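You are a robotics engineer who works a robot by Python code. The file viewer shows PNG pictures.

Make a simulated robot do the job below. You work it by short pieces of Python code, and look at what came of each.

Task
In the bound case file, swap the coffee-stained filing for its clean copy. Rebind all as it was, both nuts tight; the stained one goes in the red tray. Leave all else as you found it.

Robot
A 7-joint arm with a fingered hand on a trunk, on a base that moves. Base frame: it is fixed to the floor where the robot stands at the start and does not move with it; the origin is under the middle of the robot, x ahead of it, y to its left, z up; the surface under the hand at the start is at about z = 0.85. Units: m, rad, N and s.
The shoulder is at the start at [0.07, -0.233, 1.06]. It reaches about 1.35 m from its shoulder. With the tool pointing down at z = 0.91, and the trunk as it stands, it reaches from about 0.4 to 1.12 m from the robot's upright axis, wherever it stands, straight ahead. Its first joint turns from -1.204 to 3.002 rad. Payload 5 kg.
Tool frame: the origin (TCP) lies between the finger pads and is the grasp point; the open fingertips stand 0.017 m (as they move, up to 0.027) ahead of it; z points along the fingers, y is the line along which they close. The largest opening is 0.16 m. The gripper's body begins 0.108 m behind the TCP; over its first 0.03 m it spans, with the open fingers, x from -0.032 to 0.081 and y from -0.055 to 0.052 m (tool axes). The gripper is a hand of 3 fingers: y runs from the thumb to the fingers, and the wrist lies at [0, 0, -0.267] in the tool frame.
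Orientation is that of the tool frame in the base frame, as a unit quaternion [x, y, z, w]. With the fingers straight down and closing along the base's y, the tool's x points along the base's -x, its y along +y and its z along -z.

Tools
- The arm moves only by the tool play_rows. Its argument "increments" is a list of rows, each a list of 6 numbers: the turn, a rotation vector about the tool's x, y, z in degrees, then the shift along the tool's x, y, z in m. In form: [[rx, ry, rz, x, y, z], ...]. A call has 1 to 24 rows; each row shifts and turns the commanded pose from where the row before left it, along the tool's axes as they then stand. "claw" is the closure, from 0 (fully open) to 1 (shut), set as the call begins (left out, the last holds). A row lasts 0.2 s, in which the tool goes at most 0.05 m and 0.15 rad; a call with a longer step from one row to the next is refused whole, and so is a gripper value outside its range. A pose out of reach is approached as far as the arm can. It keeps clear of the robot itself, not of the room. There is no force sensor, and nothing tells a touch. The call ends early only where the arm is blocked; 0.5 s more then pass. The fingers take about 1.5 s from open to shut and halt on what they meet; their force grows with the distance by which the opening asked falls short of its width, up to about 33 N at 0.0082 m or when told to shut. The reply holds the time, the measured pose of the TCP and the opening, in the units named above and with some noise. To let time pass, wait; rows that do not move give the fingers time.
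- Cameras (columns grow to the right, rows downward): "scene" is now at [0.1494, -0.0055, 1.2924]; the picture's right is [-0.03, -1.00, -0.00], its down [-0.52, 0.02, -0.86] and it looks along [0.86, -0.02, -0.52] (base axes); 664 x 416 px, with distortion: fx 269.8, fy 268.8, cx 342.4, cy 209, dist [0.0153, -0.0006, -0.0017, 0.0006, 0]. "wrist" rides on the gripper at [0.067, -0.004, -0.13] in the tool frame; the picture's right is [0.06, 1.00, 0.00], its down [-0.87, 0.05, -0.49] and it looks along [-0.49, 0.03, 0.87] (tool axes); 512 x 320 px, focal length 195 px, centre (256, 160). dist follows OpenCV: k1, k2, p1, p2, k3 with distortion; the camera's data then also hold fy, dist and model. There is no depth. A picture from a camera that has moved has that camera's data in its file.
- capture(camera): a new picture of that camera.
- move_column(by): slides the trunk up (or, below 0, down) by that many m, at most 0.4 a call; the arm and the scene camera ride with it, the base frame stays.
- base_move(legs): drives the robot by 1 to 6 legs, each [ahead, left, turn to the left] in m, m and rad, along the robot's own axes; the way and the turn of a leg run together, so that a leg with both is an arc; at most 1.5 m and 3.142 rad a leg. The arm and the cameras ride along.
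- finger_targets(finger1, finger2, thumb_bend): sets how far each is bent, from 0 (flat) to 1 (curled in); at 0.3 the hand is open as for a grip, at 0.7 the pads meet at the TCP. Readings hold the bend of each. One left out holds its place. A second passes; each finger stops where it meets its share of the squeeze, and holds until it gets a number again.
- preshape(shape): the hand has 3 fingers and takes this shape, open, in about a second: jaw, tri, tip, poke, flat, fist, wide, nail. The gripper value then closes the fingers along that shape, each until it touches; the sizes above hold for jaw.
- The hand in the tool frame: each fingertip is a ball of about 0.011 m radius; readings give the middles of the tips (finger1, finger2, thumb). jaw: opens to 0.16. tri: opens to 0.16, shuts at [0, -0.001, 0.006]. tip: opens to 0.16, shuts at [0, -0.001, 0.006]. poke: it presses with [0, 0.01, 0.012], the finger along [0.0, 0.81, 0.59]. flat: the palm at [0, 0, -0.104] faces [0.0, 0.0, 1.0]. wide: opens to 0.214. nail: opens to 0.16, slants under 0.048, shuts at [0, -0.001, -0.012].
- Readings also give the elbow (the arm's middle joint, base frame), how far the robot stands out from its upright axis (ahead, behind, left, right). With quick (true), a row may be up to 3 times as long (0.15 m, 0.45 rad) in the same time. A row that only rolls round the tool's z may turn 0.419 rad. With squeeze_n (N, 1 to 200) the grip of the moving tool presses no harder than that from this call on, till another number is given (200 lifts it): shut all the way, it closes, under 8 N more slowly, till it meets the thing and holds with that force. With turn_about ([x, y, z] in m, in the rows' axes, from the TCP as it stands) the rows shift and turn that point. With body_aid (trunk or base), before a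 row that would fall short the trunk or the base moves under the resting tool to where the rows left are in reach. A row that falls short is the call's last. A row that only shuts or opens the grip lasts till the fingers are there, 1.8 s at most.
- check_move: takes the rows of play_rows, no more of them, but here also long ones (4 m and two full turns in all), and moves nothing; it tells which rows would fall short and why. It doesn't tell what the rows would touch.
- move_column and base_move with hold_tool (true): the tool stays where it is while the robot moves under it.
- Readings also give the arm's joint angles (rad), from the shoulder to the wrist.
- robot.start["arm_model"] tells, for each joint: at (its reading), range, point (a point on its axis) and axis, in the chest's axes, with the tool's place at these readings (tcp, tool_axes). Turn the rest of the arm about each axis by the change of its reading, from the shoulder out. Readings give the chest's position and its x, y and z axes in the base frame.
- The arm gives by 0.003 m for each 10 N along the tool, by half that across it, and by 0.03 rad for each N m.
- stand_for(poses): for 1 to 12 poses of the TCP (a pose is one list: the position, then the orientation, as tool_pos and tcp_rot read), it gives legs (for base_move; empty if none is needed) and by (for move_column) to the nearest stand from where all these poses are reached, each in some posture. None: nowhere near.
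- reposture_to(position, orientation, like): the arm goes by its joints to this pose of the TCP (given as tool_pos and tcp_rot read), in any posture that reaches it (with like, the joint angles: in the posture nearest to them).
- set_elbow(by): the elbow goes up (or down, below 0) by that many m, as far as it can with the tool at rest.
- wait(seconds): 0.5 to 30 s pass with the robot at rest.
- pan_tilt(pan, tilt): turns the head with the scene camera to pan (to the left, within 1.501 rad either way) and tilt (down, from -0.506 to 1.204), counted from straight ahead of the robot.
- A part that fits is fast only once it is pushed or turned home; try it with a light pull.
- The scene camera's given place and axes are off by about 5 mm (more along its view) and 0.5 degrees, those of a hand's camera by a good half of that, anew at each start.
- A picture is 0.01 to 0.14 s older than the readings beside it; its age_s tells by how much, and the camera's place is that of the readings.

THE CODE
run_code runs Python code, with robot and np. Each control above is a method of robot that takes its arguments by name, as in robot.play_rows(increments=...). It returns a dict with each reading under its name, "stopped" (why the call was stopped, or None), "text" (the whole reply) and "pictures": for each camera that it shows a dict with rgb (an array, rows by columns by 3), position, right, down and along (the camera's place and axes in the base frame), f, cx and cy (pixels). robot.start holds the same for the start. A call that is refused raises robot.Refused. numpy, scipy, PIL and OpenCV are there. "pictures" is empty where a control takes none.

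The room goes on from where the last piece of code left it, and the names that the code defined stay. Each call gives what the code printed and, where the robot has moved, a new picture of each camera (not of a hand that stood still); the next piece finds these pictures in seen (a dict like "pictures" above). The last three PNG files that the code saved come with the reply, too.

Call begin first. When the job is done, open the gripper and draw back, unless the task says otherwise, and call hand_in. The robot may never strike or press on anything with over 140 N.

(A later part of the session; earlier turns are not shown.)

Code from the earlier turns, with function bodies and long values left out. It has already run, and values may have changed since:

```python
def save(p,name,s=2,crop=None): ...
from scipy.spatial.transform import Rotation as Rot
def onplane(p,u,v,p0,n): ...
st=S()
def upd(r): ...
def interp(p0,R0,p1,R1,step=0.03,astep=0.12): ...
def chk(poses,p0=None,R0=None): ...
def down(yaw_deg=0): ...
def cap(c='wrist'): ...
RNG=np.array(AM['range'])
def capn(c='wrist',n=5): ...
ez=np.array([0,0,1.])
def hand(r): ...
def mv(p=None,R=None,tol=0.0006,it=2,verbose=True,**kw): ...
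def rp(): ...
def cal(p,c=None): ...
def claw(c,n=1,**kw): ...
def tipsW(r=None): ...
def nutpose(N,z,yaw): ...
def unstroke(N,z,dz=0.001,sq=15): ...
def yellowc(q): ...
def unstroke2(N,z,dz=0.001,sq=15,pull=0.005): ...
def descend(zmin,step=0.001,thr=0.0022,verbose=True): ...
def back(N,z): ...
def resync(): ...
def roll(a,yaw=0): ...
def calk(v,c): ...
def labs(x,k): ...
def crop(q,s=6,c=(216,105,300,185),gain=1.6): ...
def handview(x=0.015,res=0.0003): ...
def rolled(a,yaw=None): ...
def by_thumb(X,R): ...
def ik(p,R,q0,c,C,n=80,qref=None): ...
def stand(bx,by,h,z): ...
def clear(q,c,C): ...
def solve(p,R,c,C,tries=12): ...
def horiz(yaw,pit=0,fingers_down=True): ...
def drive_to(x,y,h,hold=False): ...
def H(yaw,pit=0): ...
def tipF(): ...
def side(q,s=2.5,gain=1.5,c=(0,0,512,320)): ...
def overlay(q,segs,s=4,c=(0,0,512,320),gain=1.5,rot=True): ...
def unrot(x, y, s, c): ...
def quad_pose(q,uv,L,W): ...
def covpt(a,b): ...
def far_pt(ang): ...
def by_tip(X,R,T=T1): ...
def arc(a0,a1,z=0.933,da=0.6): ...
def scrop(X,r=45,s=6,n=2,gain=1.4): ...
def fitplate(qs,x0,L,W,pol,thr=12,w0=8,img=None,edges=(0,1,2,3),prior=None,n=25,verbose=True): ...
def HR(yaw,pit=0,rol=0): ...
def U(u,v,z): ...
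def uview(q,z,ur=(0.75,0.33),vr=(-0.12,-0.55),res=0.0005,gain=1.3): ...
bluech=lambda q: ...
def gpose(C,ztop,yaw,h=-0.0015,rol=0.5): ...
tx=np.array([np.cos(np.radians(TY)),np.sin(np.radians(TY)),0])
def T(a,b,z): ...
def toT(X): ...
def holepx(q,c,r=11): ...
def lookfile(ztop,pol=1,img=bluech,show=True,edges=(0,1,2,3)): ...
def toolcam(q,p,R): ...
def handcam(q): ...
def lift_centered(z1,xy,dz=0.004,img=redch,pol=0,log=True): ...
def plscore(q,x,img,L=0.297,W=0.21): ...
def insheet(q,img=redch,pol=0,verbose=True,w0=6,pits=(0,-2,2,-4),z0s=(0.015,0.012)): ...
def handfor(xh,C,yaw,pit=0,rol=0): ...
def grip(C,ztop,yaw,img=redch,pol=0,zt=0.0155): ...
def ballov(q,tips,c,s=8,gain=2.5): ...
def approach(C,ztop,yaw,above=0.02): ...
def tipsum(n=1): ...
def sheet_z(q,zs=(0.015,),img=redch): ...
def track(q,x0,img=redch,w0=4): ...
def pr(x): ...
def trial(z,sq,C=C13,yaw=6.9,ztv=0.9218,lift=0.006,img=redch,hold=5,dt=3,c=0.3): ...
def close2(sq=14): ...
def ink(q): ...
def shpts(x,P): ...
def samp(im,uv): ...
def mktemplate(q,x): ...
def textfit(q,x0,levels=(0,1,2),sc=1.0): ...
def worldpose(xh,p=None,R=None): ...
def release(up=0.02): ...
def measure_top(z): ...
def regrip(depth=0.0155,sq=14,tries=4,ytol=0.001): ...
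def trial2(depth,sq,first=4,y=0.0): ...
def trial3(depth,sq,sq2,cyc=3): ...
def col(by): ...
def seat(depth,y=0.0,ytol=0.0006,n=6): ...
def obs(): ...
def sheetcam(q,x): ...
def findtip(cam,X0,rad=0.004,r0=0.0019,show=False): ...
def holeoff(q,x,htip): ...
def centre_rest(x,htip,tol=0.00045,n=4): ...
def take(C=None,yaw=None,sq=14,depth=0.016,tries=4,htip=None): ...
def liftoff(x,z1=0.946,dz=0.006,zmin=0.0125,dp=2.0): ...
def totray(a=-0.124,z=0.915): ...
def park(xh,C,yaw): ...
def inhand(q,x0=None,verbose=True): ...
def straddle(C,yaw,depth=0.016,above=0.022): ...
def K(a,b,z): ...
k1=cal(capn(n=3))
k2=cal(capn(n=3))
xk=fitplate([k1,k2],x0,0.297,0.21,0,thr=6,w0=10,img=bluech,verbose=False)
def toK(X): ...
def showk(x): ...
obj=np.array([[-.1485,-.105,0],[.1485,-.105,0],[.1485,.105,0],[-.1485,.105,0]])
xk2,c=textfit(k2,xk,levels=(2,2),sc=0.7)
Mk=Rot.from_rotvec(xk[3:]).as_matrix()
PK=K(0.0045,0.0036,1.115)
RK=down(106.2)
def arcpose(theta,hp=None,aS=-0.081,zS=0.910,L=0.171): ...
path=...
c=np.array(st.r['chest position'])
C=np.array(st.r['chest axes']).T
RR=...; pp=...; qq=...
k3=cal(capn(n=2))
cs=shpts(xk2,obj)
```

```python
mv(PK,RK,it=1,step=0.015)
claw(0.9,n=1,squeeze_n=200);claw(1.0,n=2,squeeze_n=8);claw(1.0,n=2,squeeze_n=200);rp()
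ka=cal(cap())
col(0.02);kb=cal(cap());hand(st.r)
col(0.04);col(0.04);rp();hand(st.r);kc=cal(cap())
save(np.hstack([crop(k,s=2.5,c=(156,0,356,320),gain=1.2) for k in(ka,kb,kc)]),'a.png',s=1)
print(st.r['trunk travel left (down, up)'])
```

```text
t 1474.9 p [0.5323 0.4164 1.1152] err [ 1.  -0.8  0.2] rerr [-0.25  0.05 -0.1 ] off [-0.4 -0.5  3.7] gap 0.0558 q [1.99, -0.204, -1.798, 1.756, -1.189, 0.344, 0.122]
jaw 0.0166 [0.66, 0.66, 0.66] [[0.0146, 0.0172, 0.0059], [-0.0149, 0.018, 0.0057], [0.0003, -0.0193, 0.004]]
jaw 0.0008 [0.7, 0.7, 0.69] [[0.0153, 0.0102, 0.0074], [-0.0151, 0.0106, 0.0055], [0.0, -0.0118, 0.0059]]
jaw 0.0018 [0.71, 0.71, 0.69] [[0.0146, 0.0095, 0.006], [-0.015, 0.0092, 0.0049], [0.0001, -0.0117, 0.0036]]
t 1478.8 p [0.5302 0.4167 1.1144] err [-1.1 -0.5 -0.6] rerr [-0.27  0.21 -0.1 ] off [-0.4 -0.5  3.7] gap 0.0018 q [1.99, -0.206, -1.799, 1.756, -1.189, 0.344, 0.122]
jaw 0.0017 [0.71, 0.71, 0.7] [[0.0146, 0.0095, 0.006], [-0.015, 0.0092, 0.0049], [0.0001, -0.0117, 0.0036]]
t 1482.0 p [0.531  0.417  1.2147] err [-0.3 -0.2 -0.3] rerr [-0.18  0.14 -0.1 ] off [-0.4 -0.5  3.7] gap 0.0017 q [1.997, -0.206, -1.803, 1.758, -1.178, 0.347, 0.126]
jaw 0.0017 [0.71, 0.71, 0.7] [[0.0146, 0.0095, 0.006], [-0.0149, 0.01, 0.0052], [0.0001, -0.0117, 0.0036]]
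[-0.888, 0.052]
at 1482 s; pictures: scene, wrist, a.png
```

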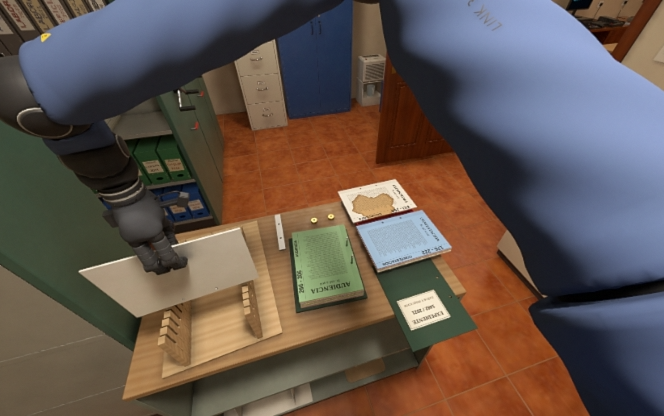

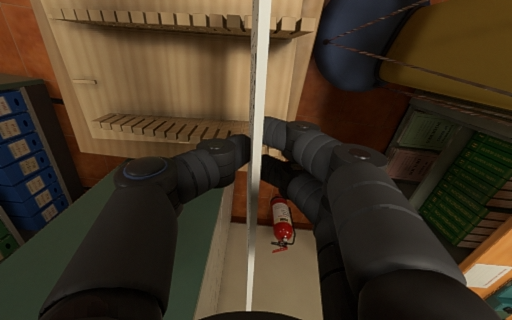

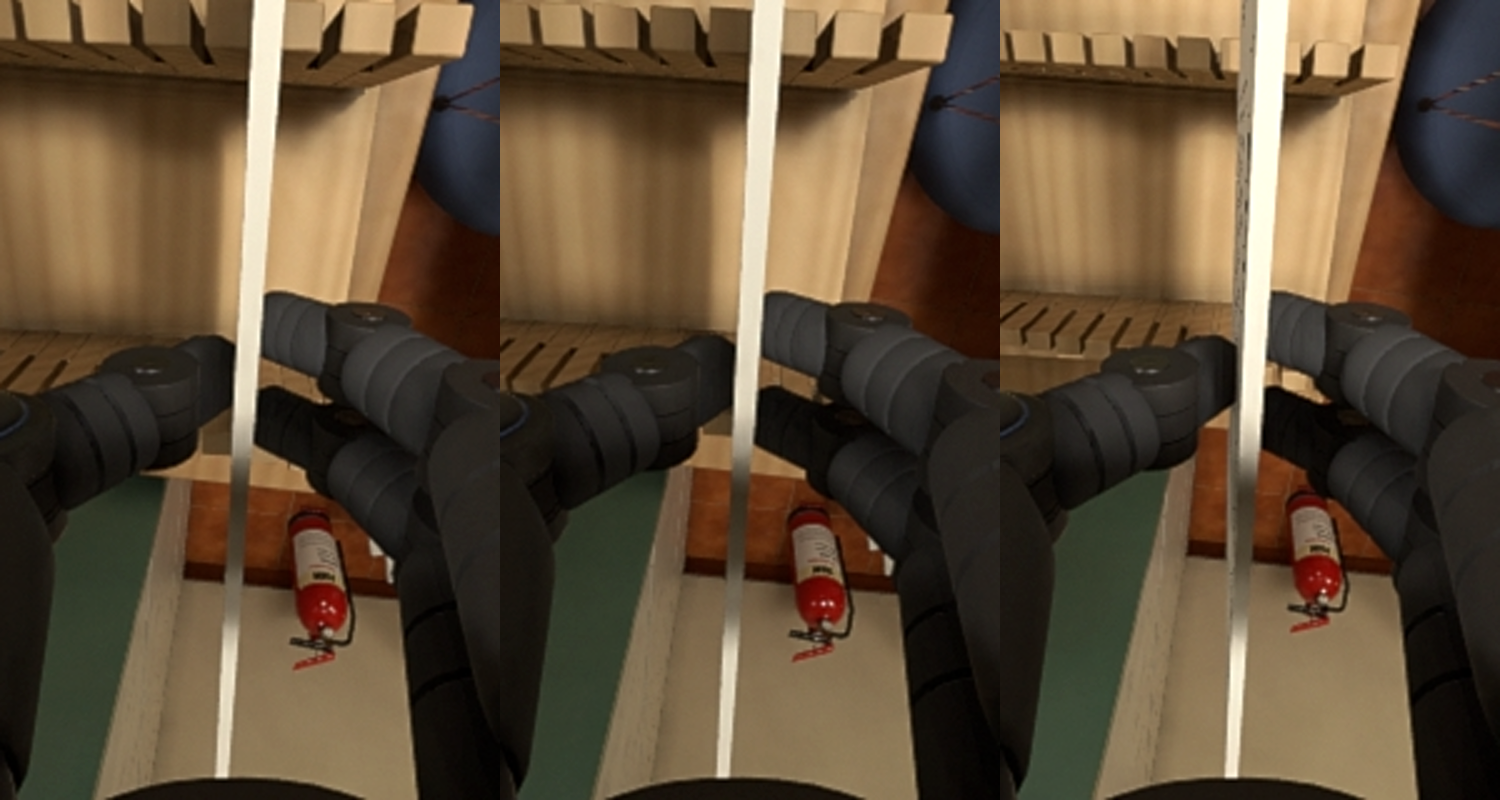

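```python
mv(np.r_[0.7,0.1,1.215],down(104),it=0,step=0.025,verbose=False)
mv(np.r_[arcpose(0)[0][:2],1.215],down(103),it=0,step=0.025)
col(-0.05);col(-0.05);rp();hand(st.r)
kd=cal(capn(n=2));save(kd,'a.png',s=2.5)
s_=capn('scene',2);save(crop(s_,s=6,c=(320,110,500,270),gain=1.1),'s.png',s=1)
```

```text
t 1489.4 p [ 0.8384 -0.2001  1.2188] err [ 0.1 -1.9  3.8] rerr [ 0.09 -0.07 -0.09] off [-0.4 -0.5  3.7] gap 0.0011 q [2.079, 0.611, -2.238, 1.632, -1.189, 0.382, -0.845]
t 1491.8 p [ 0.8372 -0.1991  1.1211] err [-1.1 -0.9  6.1] rerr [-0.07 -0.09 -0.09] off [-0.4 -0.5  3.7] gap 0.0014 q [2.087, 0.606, -2.251, 1.634, -1.178, 0.389, -0.841]
jaw 0.0014 [0.71, 0.71, 0.69] [[0.0151, 0.0089, 0.0058], [-0.0149, 0.01, 0.0052], [0.0001, -0.0117, 0.0036]]
at 1492 s; pictures: scene, wrist, a.png, s.png
```

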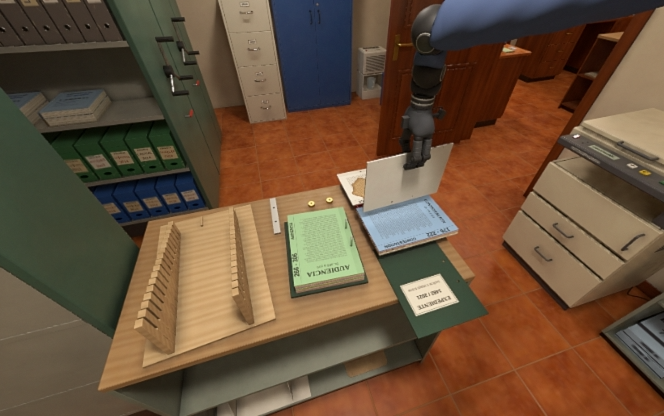

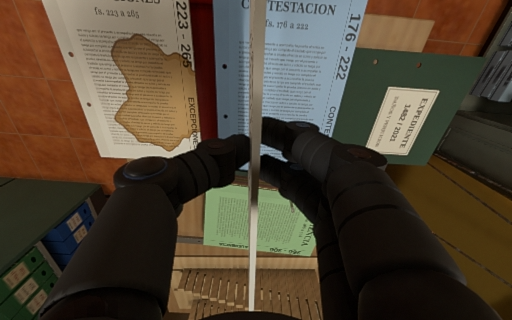

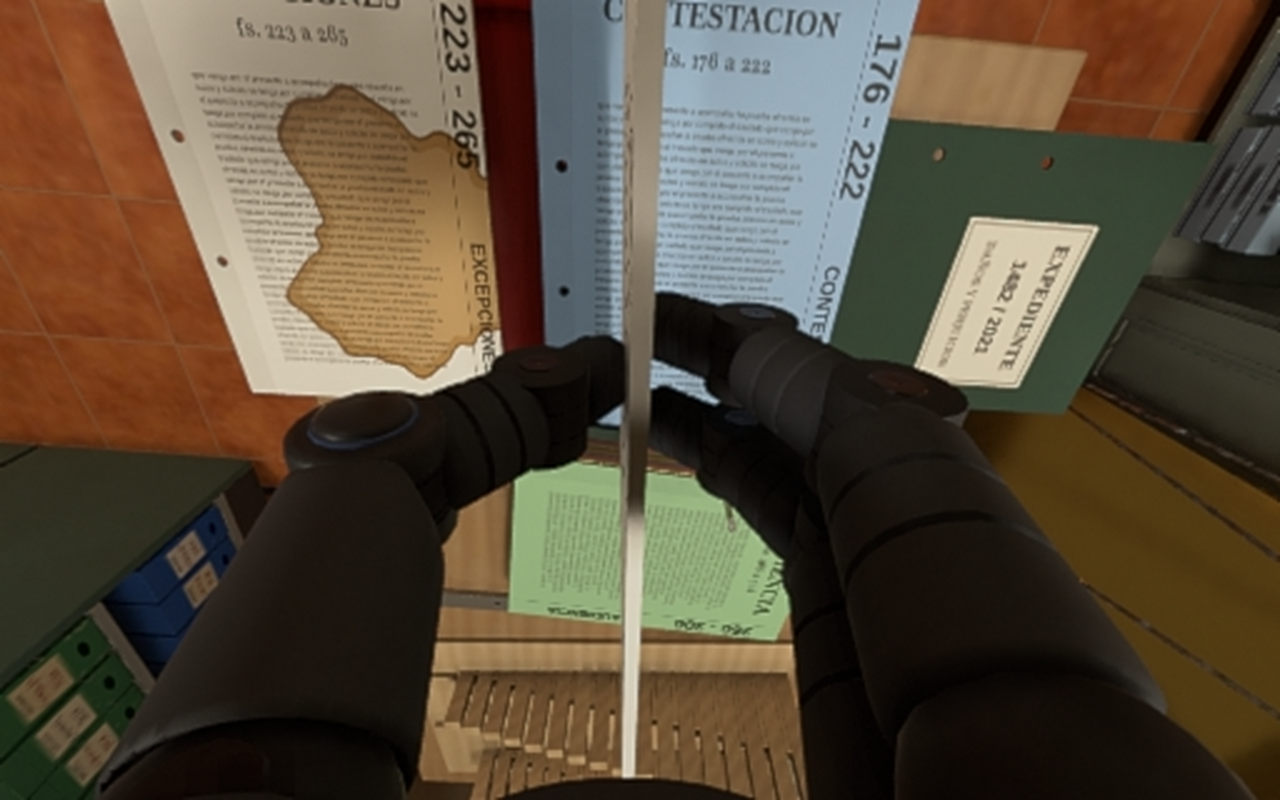

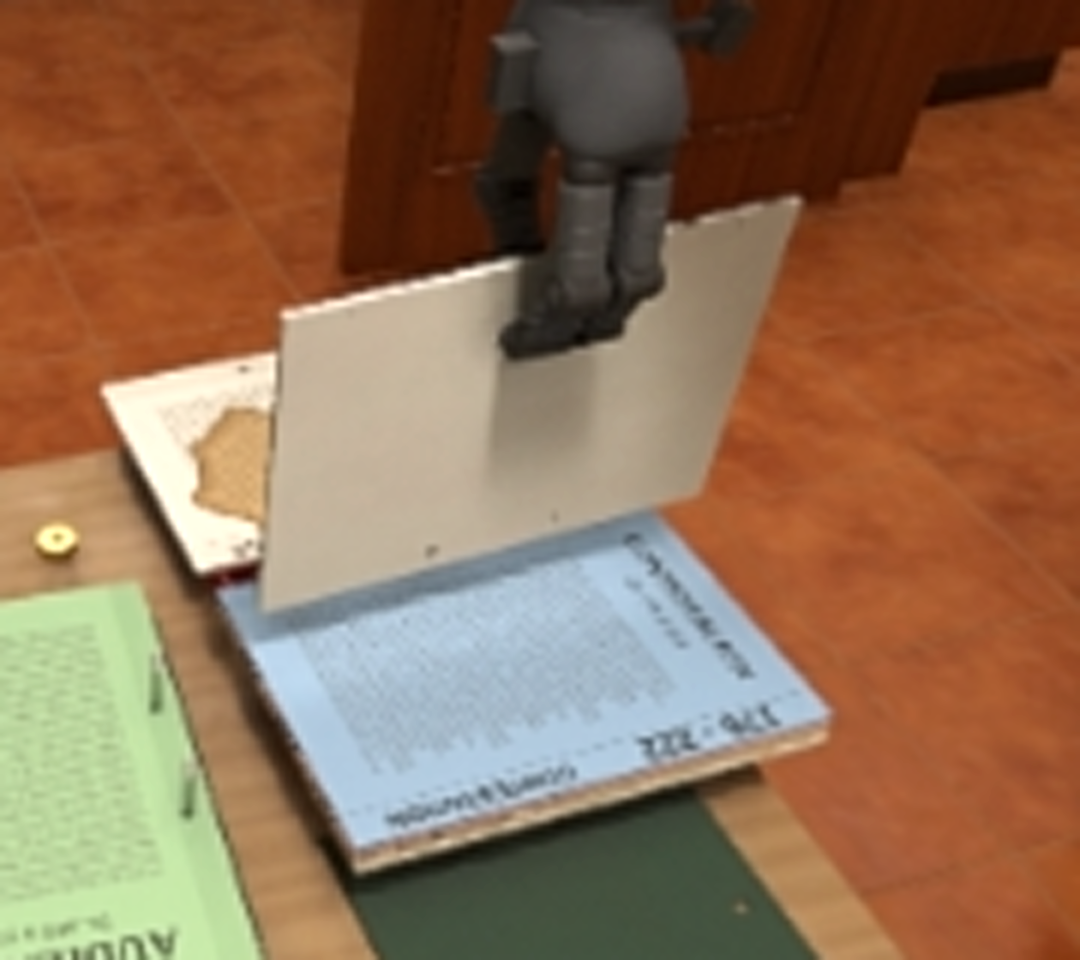

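```python
mv(*arcpose(0,zS=0.935),it=1,step=0.01)
for t,z in((15,0.928),(30,0.922),(45,0.916),(55,0.912)):
    mv(*arcpose(t,zS=z),it=0,step=0.012,astep=0.06)
hand(st.r)
kd=cal(capn(n=2));save(side(kd,s=2,gain=1.3),'a.png',s=1)
s_=capn('scene',2);save(crop(s_,s=6,c=(320,140,520,300),gain=1.1),'s.png',s=1)
```

```text
t 1493.1 p [ 0.8377 -0.1975  1.1064] err [-0.6  0.7  0.4] rerr [ 0.09 -0.07 -0.09] off [-1.   0.4  0.5] gap 0.0014 q [2.07, 0.607, -2.251, 1.635, -1.168, 0.375, -0.836]
t 1494.5 p [ 0.7934 -0.2079  1.0939] err [-1.8  0.3  0.7] rerr [0.21 0.3  0.06] off [-1.   0.4  0.5] gap 0.0014 q [2.065, 0.827, -2.176, 1.929, -1.063, 0.037, -0.744]
t 1496.0 p [ 0.7537 -0.2168  1.0701] err [-1.3  0.6  0. ] rerr [-0.02  0.3   0.12] off [-1.   0.4  0.5] gap 0.0014 q [1.995, 1.023, -2.138, 2.157, -0.939, -0.318, -0.766]
t 1497.5 p [ 0.7204 -0.2243  1.0379] err [-0.1  1.1  1. ] rerr [-0.07  0.4  -0.  ] off [-1.   0.4  0.5] gap 0.0014 q [1.848, 1.206, -2.161, 2.3, -0.606, -0.653, -1.033]
t 1498.5 p [ 0.7016 -0.2303  1.0118] err [-0.2 -0.6  1.7] rerr [0.18 0.1  0.  ] off [-1.   0.4  0.5] gap 0.0016 q [1.606, 1.321, -2.136, 2.337, -0.108, -0.775, -1.48]
jaw 0.0016 [0.71, 0.71, 0.69] [[0.0151, 0.0075, 0.0042], [-0.0151, 0.0094, 0.0046], [0.0001, -0.0117, 0.0036]]
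at 1498 s; pictures: scene, wrist, a.png, s.png
```

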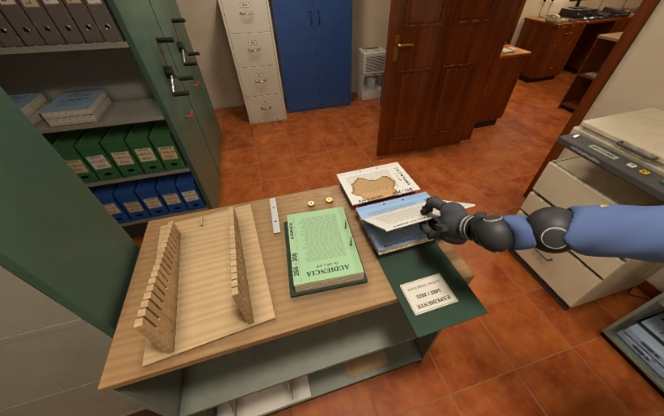

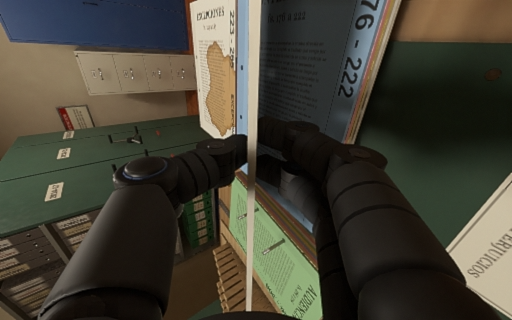

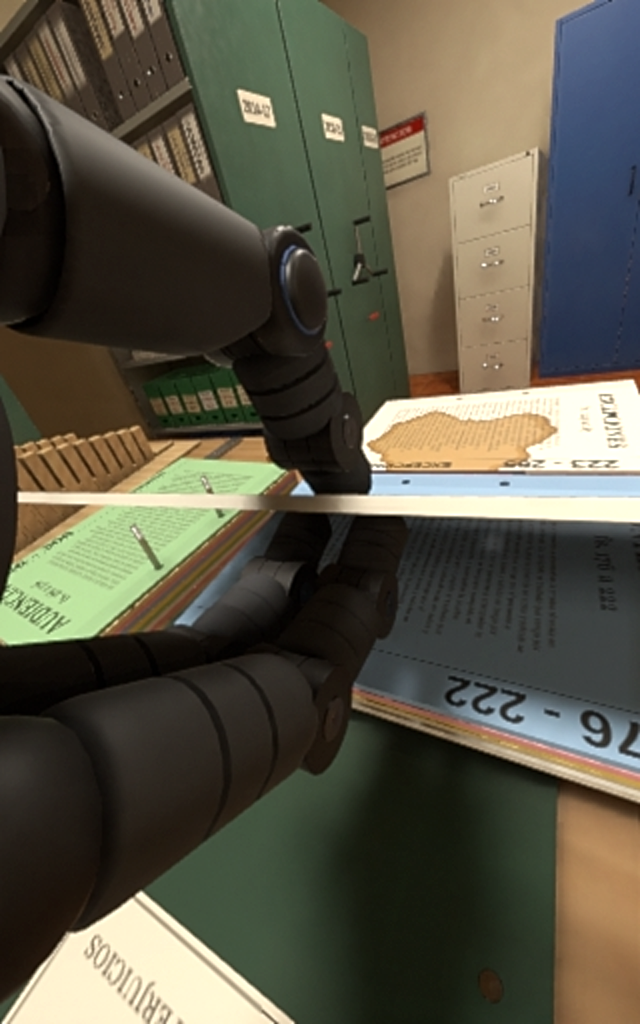

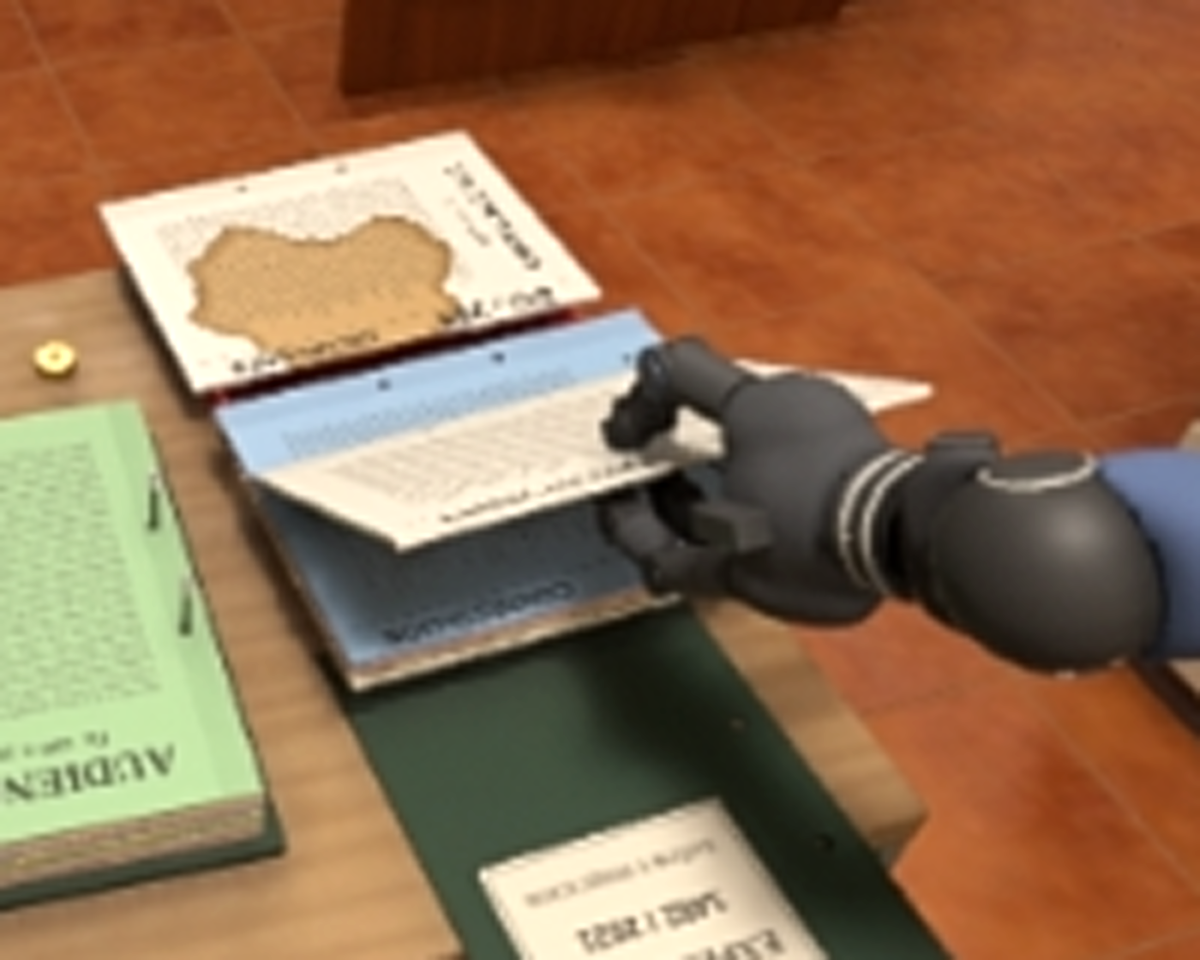

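```python
for t,hp in((68,68),(78,75),(85,78)):
    mv(*arcpose(t,hp,aS=-0.082,zS=0.910),it=0,step=0.008,astep=0.05)
hand(st.r);print([toT(t) for t in tipsW()])
kd=cal(capn(n=2));save(side(kd,s=2,gain=1.5),'a.png',s=1)
s_=capn('scene',2);save(crop(s_,s=6,c=(320,150,520,310),gain=1.1),'s.png',s=1)
```

```text
t 1500.1 p [ 0.6816 -0.2341  0.9745] err [-1.2 -0.   0.4] rerr [0.02 0.35 0.27] off [-1.   0.4  0.5] gap 0.0016 q [1.292, 1.304, -2.178, 2.3, 0.646, -0.67, -2.046]
t 1501.2 p [ 0.6734 -0.2377  0.947 ] err [-1.  -1.7  1.4] rerr [0.15 0.23 0.24] off [-1.   0.4  0.5] gap 0.0016 q [1.075, 1.246, -2.115, 2.229, 0.932, -0.536, -2.225]
t 1502.3 p [ 0.6696 -0.2362  0.9262] err [-1.7  0.5  1.3] rerr [-0.08  0.3   0.34] off [-1.   0.4  0.5] gap 0.0016 q [1.007, 1.206, -2.117, 2.175, 1.037, -0.466, -2.264]
jaw 0.0016 [0.71, 0.71, 0.69] [[0.0146, 0.0089, 0.0065], [-0.0151, 0.0094, 0.0046], [0.0001, -0.0117, 0.0036]]
[array([-0.2494, -0.0147,  0.9161]), array([-0.2515,  0.015 ,  0.916 ]), array([-0.2479, -0.0001,  0.9369])]
at 1502 s; pictures: scene, wrist, a.png, s.png
```

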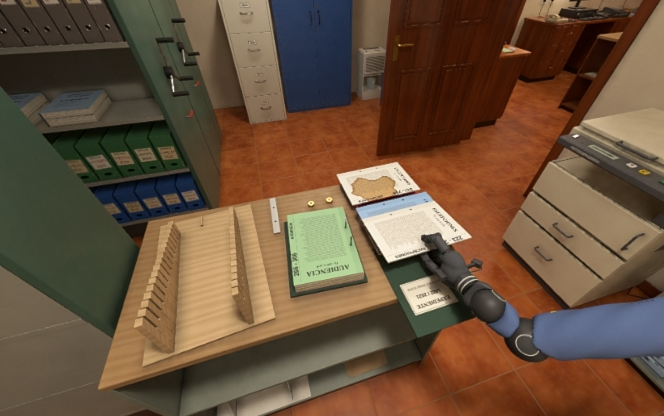

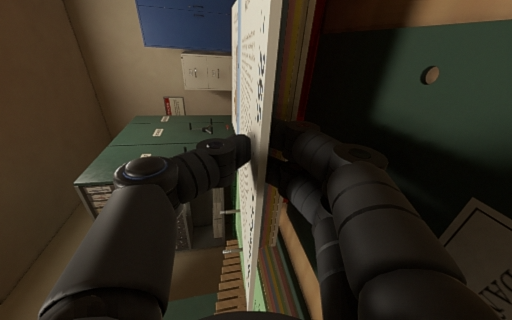

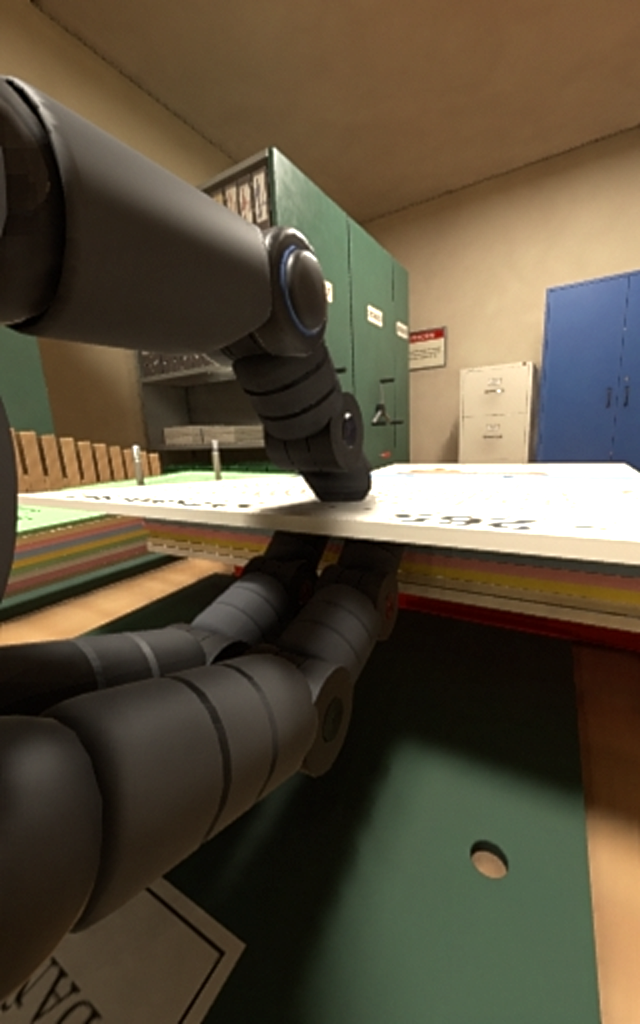

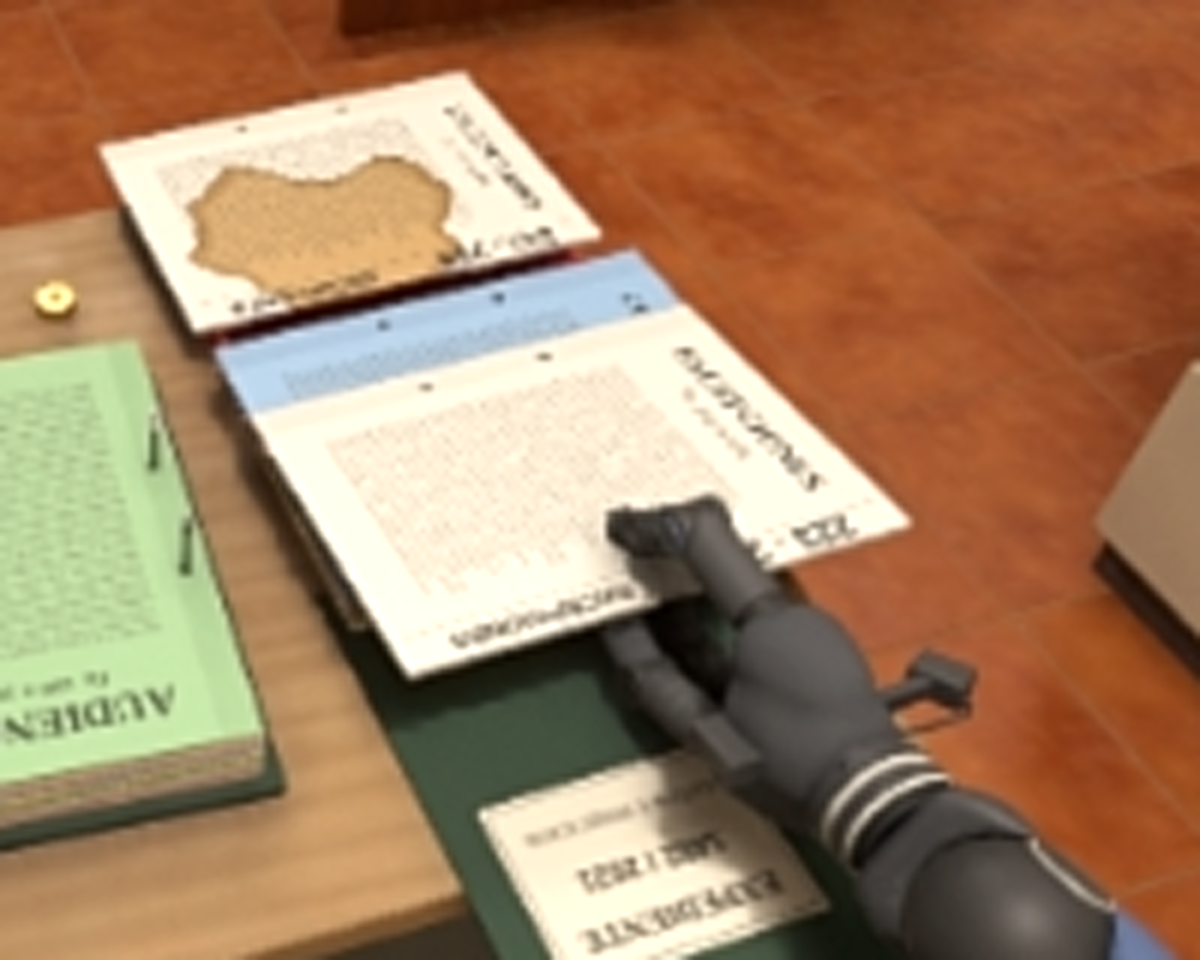

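```python
col(-0.008)
claw(0.9,n=2);claw(0.8,n=2);print([toT(t) for t in tipsW()])
ka=cal(cap())
mv(st.dp-0.03*tx,it=0,step=0.008);mv(st.dp-0.04*tx,it=0,step=0.012)
kd=cal(capn(n=2));save(np.hstack([side(k,s=2,gain=1.5) for k in(ka,kd)]),'a.png',s=1)
s_=capn('scene',2);save(crop(s_,s=6,c=(320,150,520,310),gain=1.1),'s.png',s=1)
```

```text
jaw 0.0171 [0.66, 0.66, 0.66] [[0.0152, 0.0202, 0.0064], [-0.0149, 0.0194, 0.006], [-0.0003, -0.0187, 0.0044]]
jaw 0.0317 [0.62, 0.62, 0.62] [[0.015, 0.0257, 0.0063], [-0.0155, 0.0258, 0.0064], [-0.0002, -0.028, 0.0044]]
[array([-0.2522, -0.0154,  0.8909]), array([-0.2523,  0.0151,  0.8907]), array([-0.2427,  0.    ,  0.9437])]
t 1506.8 p [ 0.6412 -0.2435  0.9159] err [-0.9 -0.  -1. ] rerr [-0.26  0.33  0.3 ] off [-1.   0.4  0.5] gap 0.0318 q [0.965, 1.236, -2.121, 2.21, 1.072, -0.436, -2.307]
t 1508.0 p [ 0.6019 -0.2519  0.9168] err [-1.2  0.6 -0.1] rerr [-0.26  0.33  0.3 ] off [-1.   0.4  0.5] gap 0.0318 q [0.908, 1.274, -2.133, 2.251, 1.124, -0.386, -2.36]
at 1508 s; pictures: scene, wrist, a.png, s.png
```

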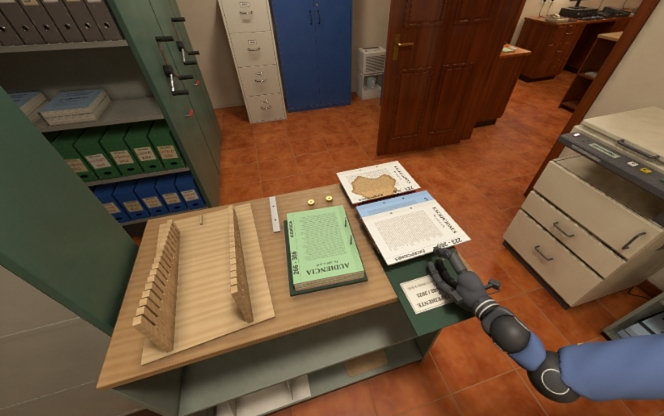

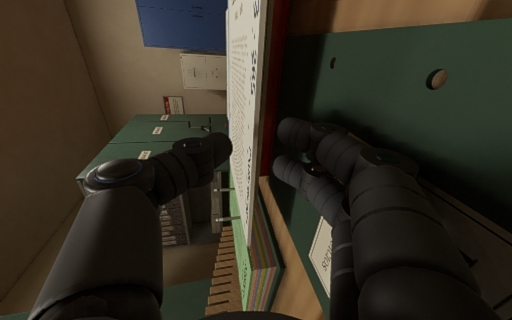

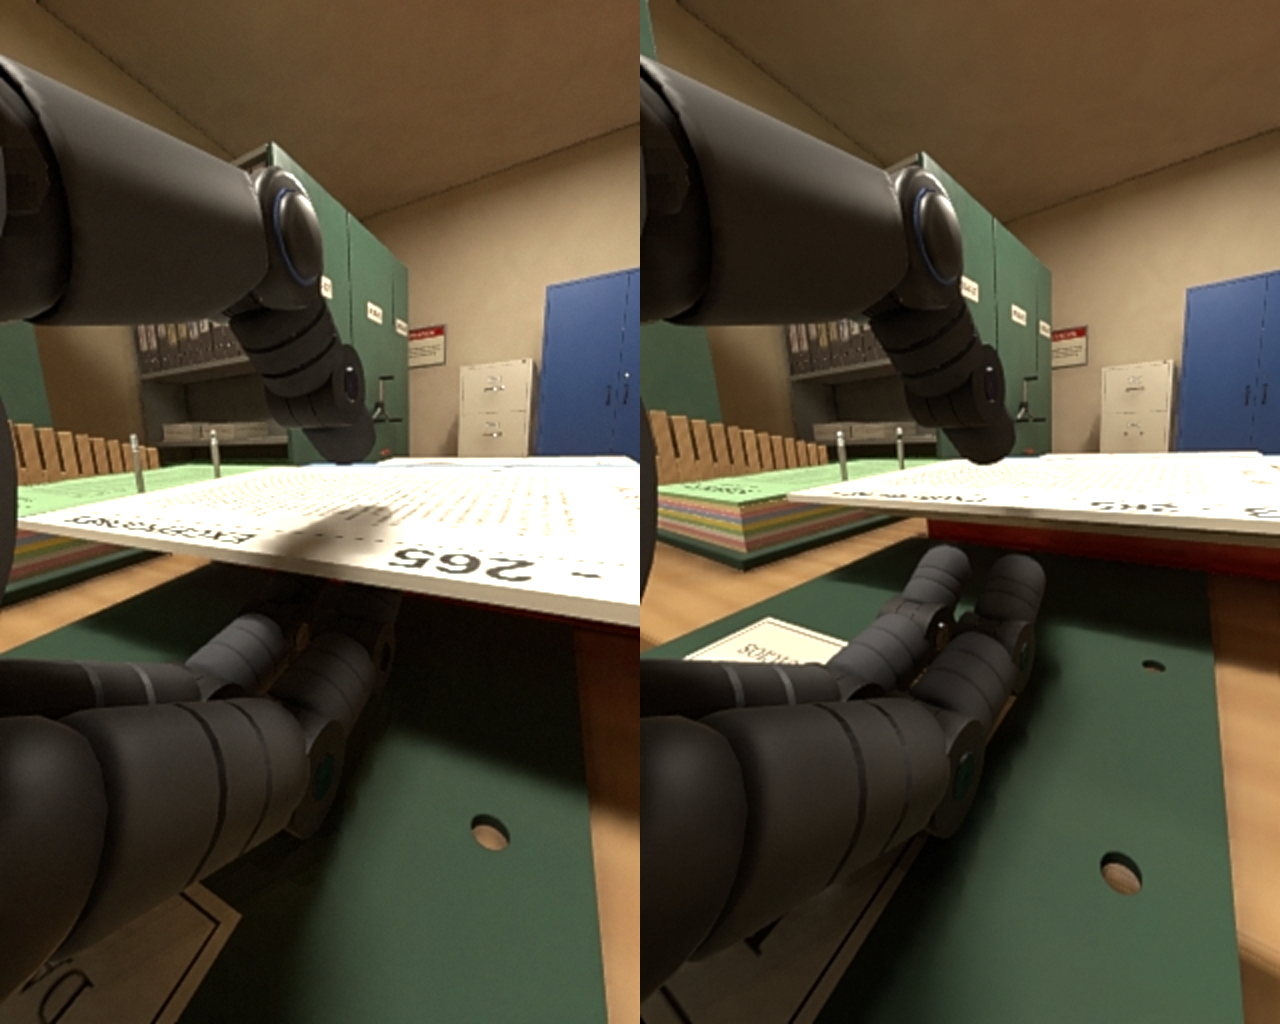

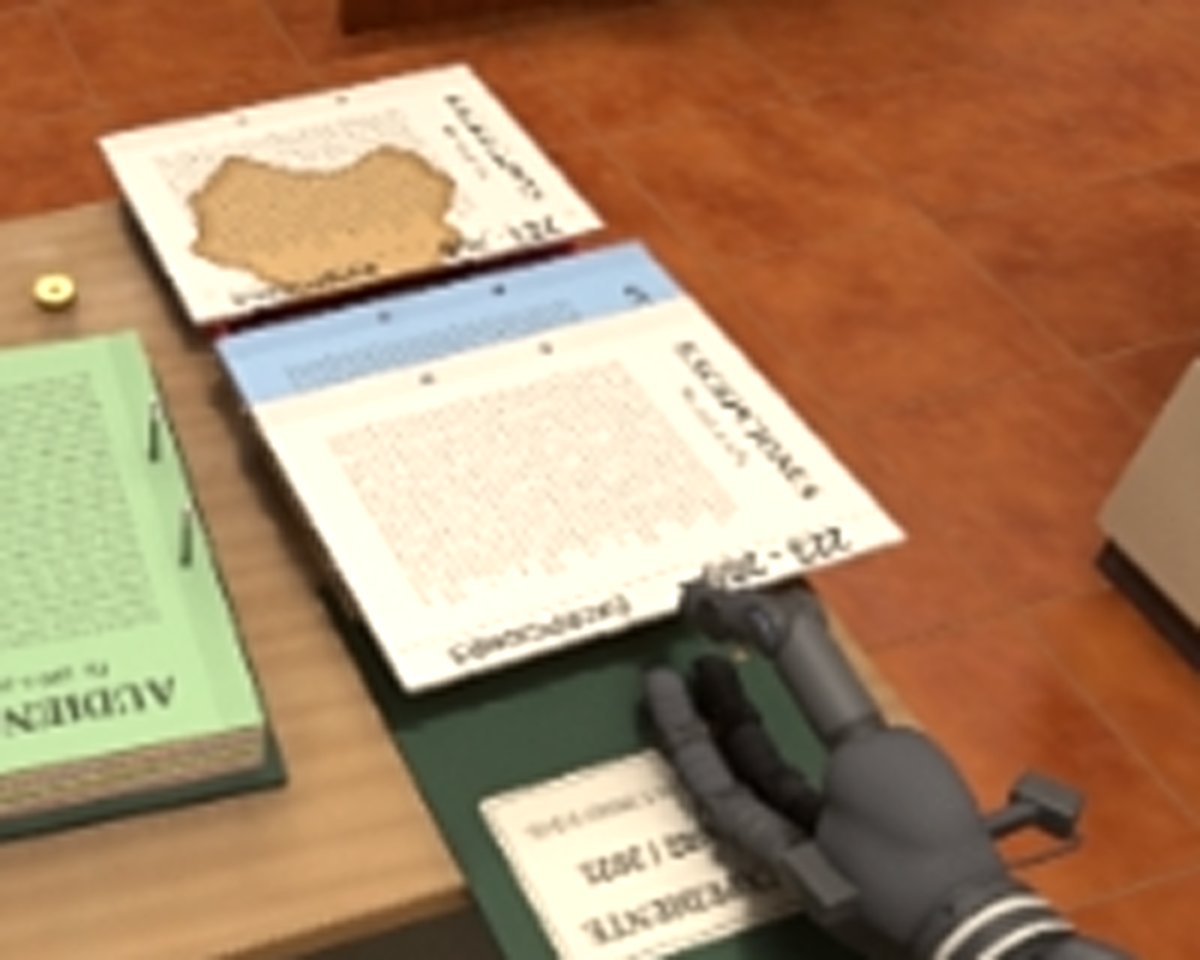

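```python
col(0.0205);tw=np.array([toT(t) for t in tipsW()]);print(tw)
d=-0.2425-tw[:2,0].mean();print(d)
mv(st.dp+0.5*d*tx,it=0,step=0.005);ka=cal(cap())
mv(st.dp+0.5*d*tx,it=0,step=0.004);print([toT(t) for t in tipsW()]);kd=cal(cap())
mv(st.dp-0.03*tx,it=0,step=0.012)
save(np.hstack([side(k,s=2,gain=1.5) for k in(ka,kd)]),'a.png',s=1)
s_=capn('scene',2);save(crop(s_,s=6,c=(320,150,520,310),gain=1.1),'s.png',s=1)
```

```text
[[-0.3232 -0.0166  0.9109]
 [-0.3233  0.0139  0.9107]
 [-0.3137 -0.0013  0.9637]]
0.08074938233298118
t 1511.1 p [ 0.6422 -0.2425  0.9387] err [-0.3  0.9  1.3] rerr [-0.2   0.4   0.35] off [-1.   0.4  0.5] gap 0.0324 q [0.969, 1.237, -2.119, 2.213, 1.07, -0.44, -2.307]
t 1513.5 p [ 0.6812 -0.235   0.9398] err [-0.6 -0.7  2.4] rerr [-0.2   0.4   0.35] off [-1.   0.4  0.5] gap 0.0328 q [1.014, 1.199, -2.1, 2.168, 1.012, -0.483, -2.25]
[array([-0.2426, -0.0168,  0.9119]), array([-0.2424,  0.0139,  0.9124]), array([-0.232 , -0.0012,  0.9662])]
t 1514.9 p [ 0.6511 -0.2403  0.938 ] err [-1.5  0.8  0.6] rerr [-0.2   0.4   0.35] off [-1.   0.4  0.5] gap 0.0328 q [0.974, 1.229, -2.107, 2.201, 1.052, -0.45, -2.293]
at 1515 s; pictures: scene, wrist, a.png, s.png
```

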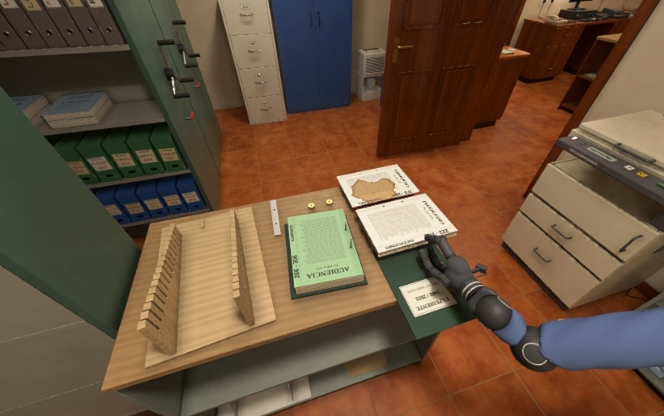

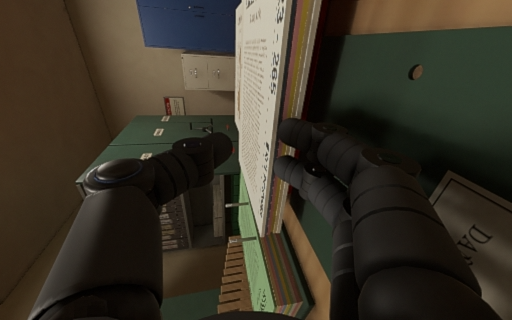

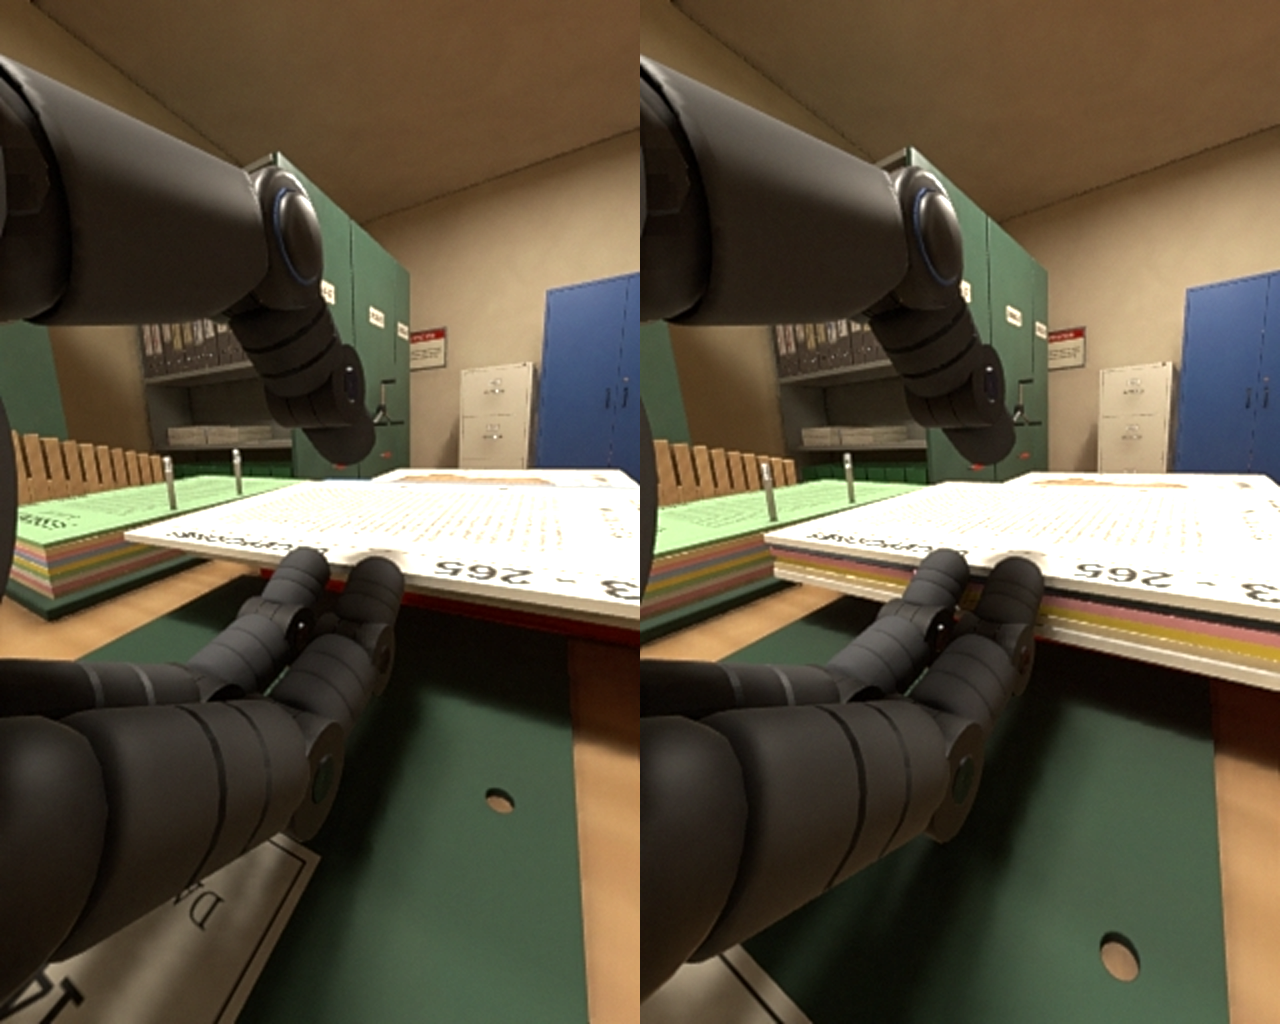

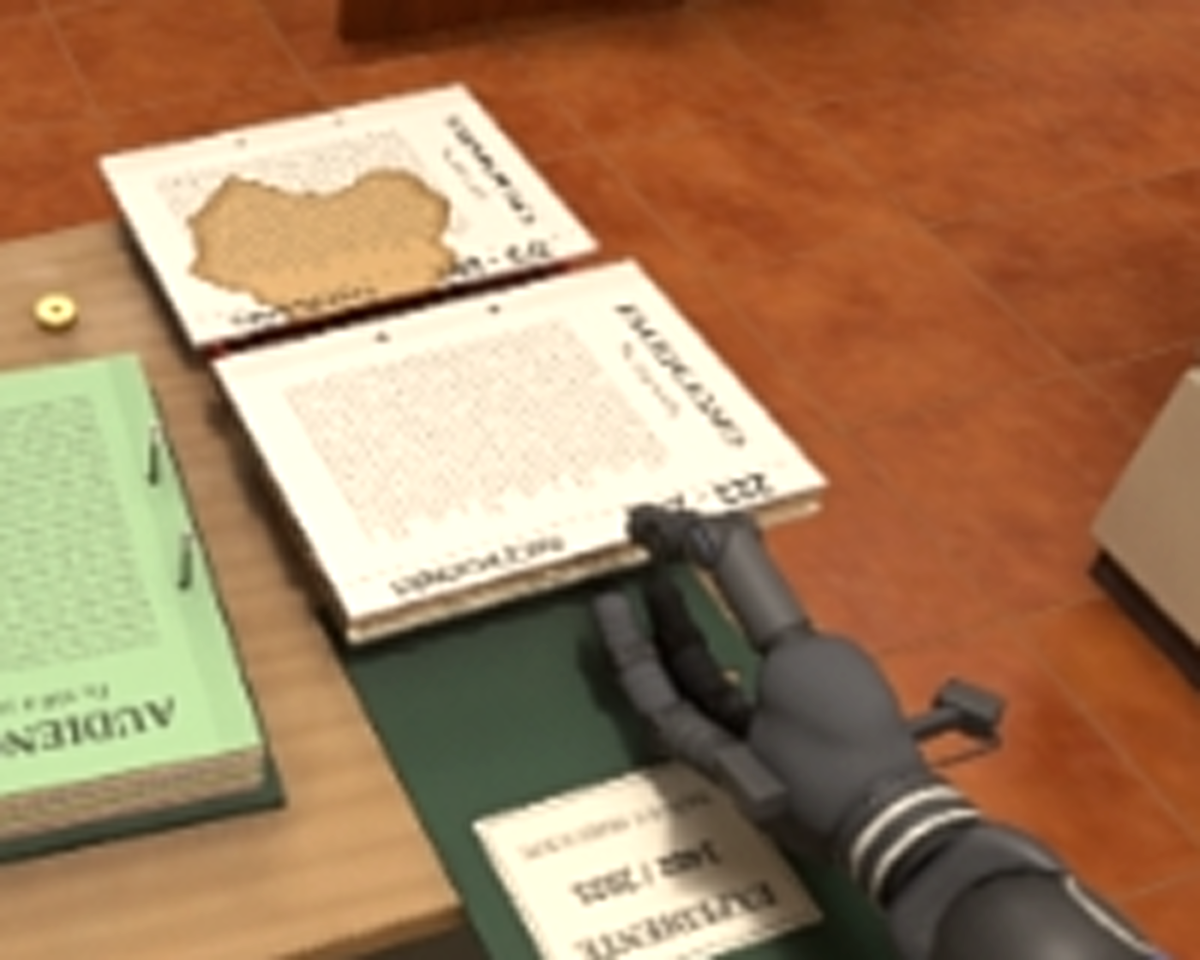

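```python
mv(st.dp+[0,0,0.06],H(13,20),it=0,step=0.015,verbose=False)
mv(T(-0.22,0,1.03),H(13,55),it=0,step=0.02,astep=0.1,verbose=False)
mv(T(-0.125,-0.03,1.02),rolled(0.3,103),it=1,step=0.02,astep=0.1)
upd(robot.preshape(shape='wide'));upd(robot.finger_targets(finger1=0,finger2=0))
col(-0.03)
q=cal(capn(n=3));save(q,'a.png',s=2.5)
xc,c=textfit(q,np.r_[T(-0.128,-0.001,0.916),0,0,np.radians(103)],levels=(0,1,2),sc=0.6);print(toT(xc[:3]),Rot.from_rotvec(xc[3:]).as_euler('ZYX',degrees=True),c,st.r['chest position'])
```

```text
t 1521.3 p [ 0.8015 -0.2367  1.0193] err [-0.5 -0.4 -0.7] rerr [0.19 0.05 0.07] off [-0.  -1.5 -2. ] gap 0.033 q [1.81, 0.761, -2.012, 1.672, -1.285, 0.143, -0.913]
[-0.1243  0.0017  0.9146] [103.3473   0.1173  -0.1635] 0.8800839146841609 [0.007, 0.0893, 1.3864]
at 1524 s; pictures: scene, wrist, a.png
```

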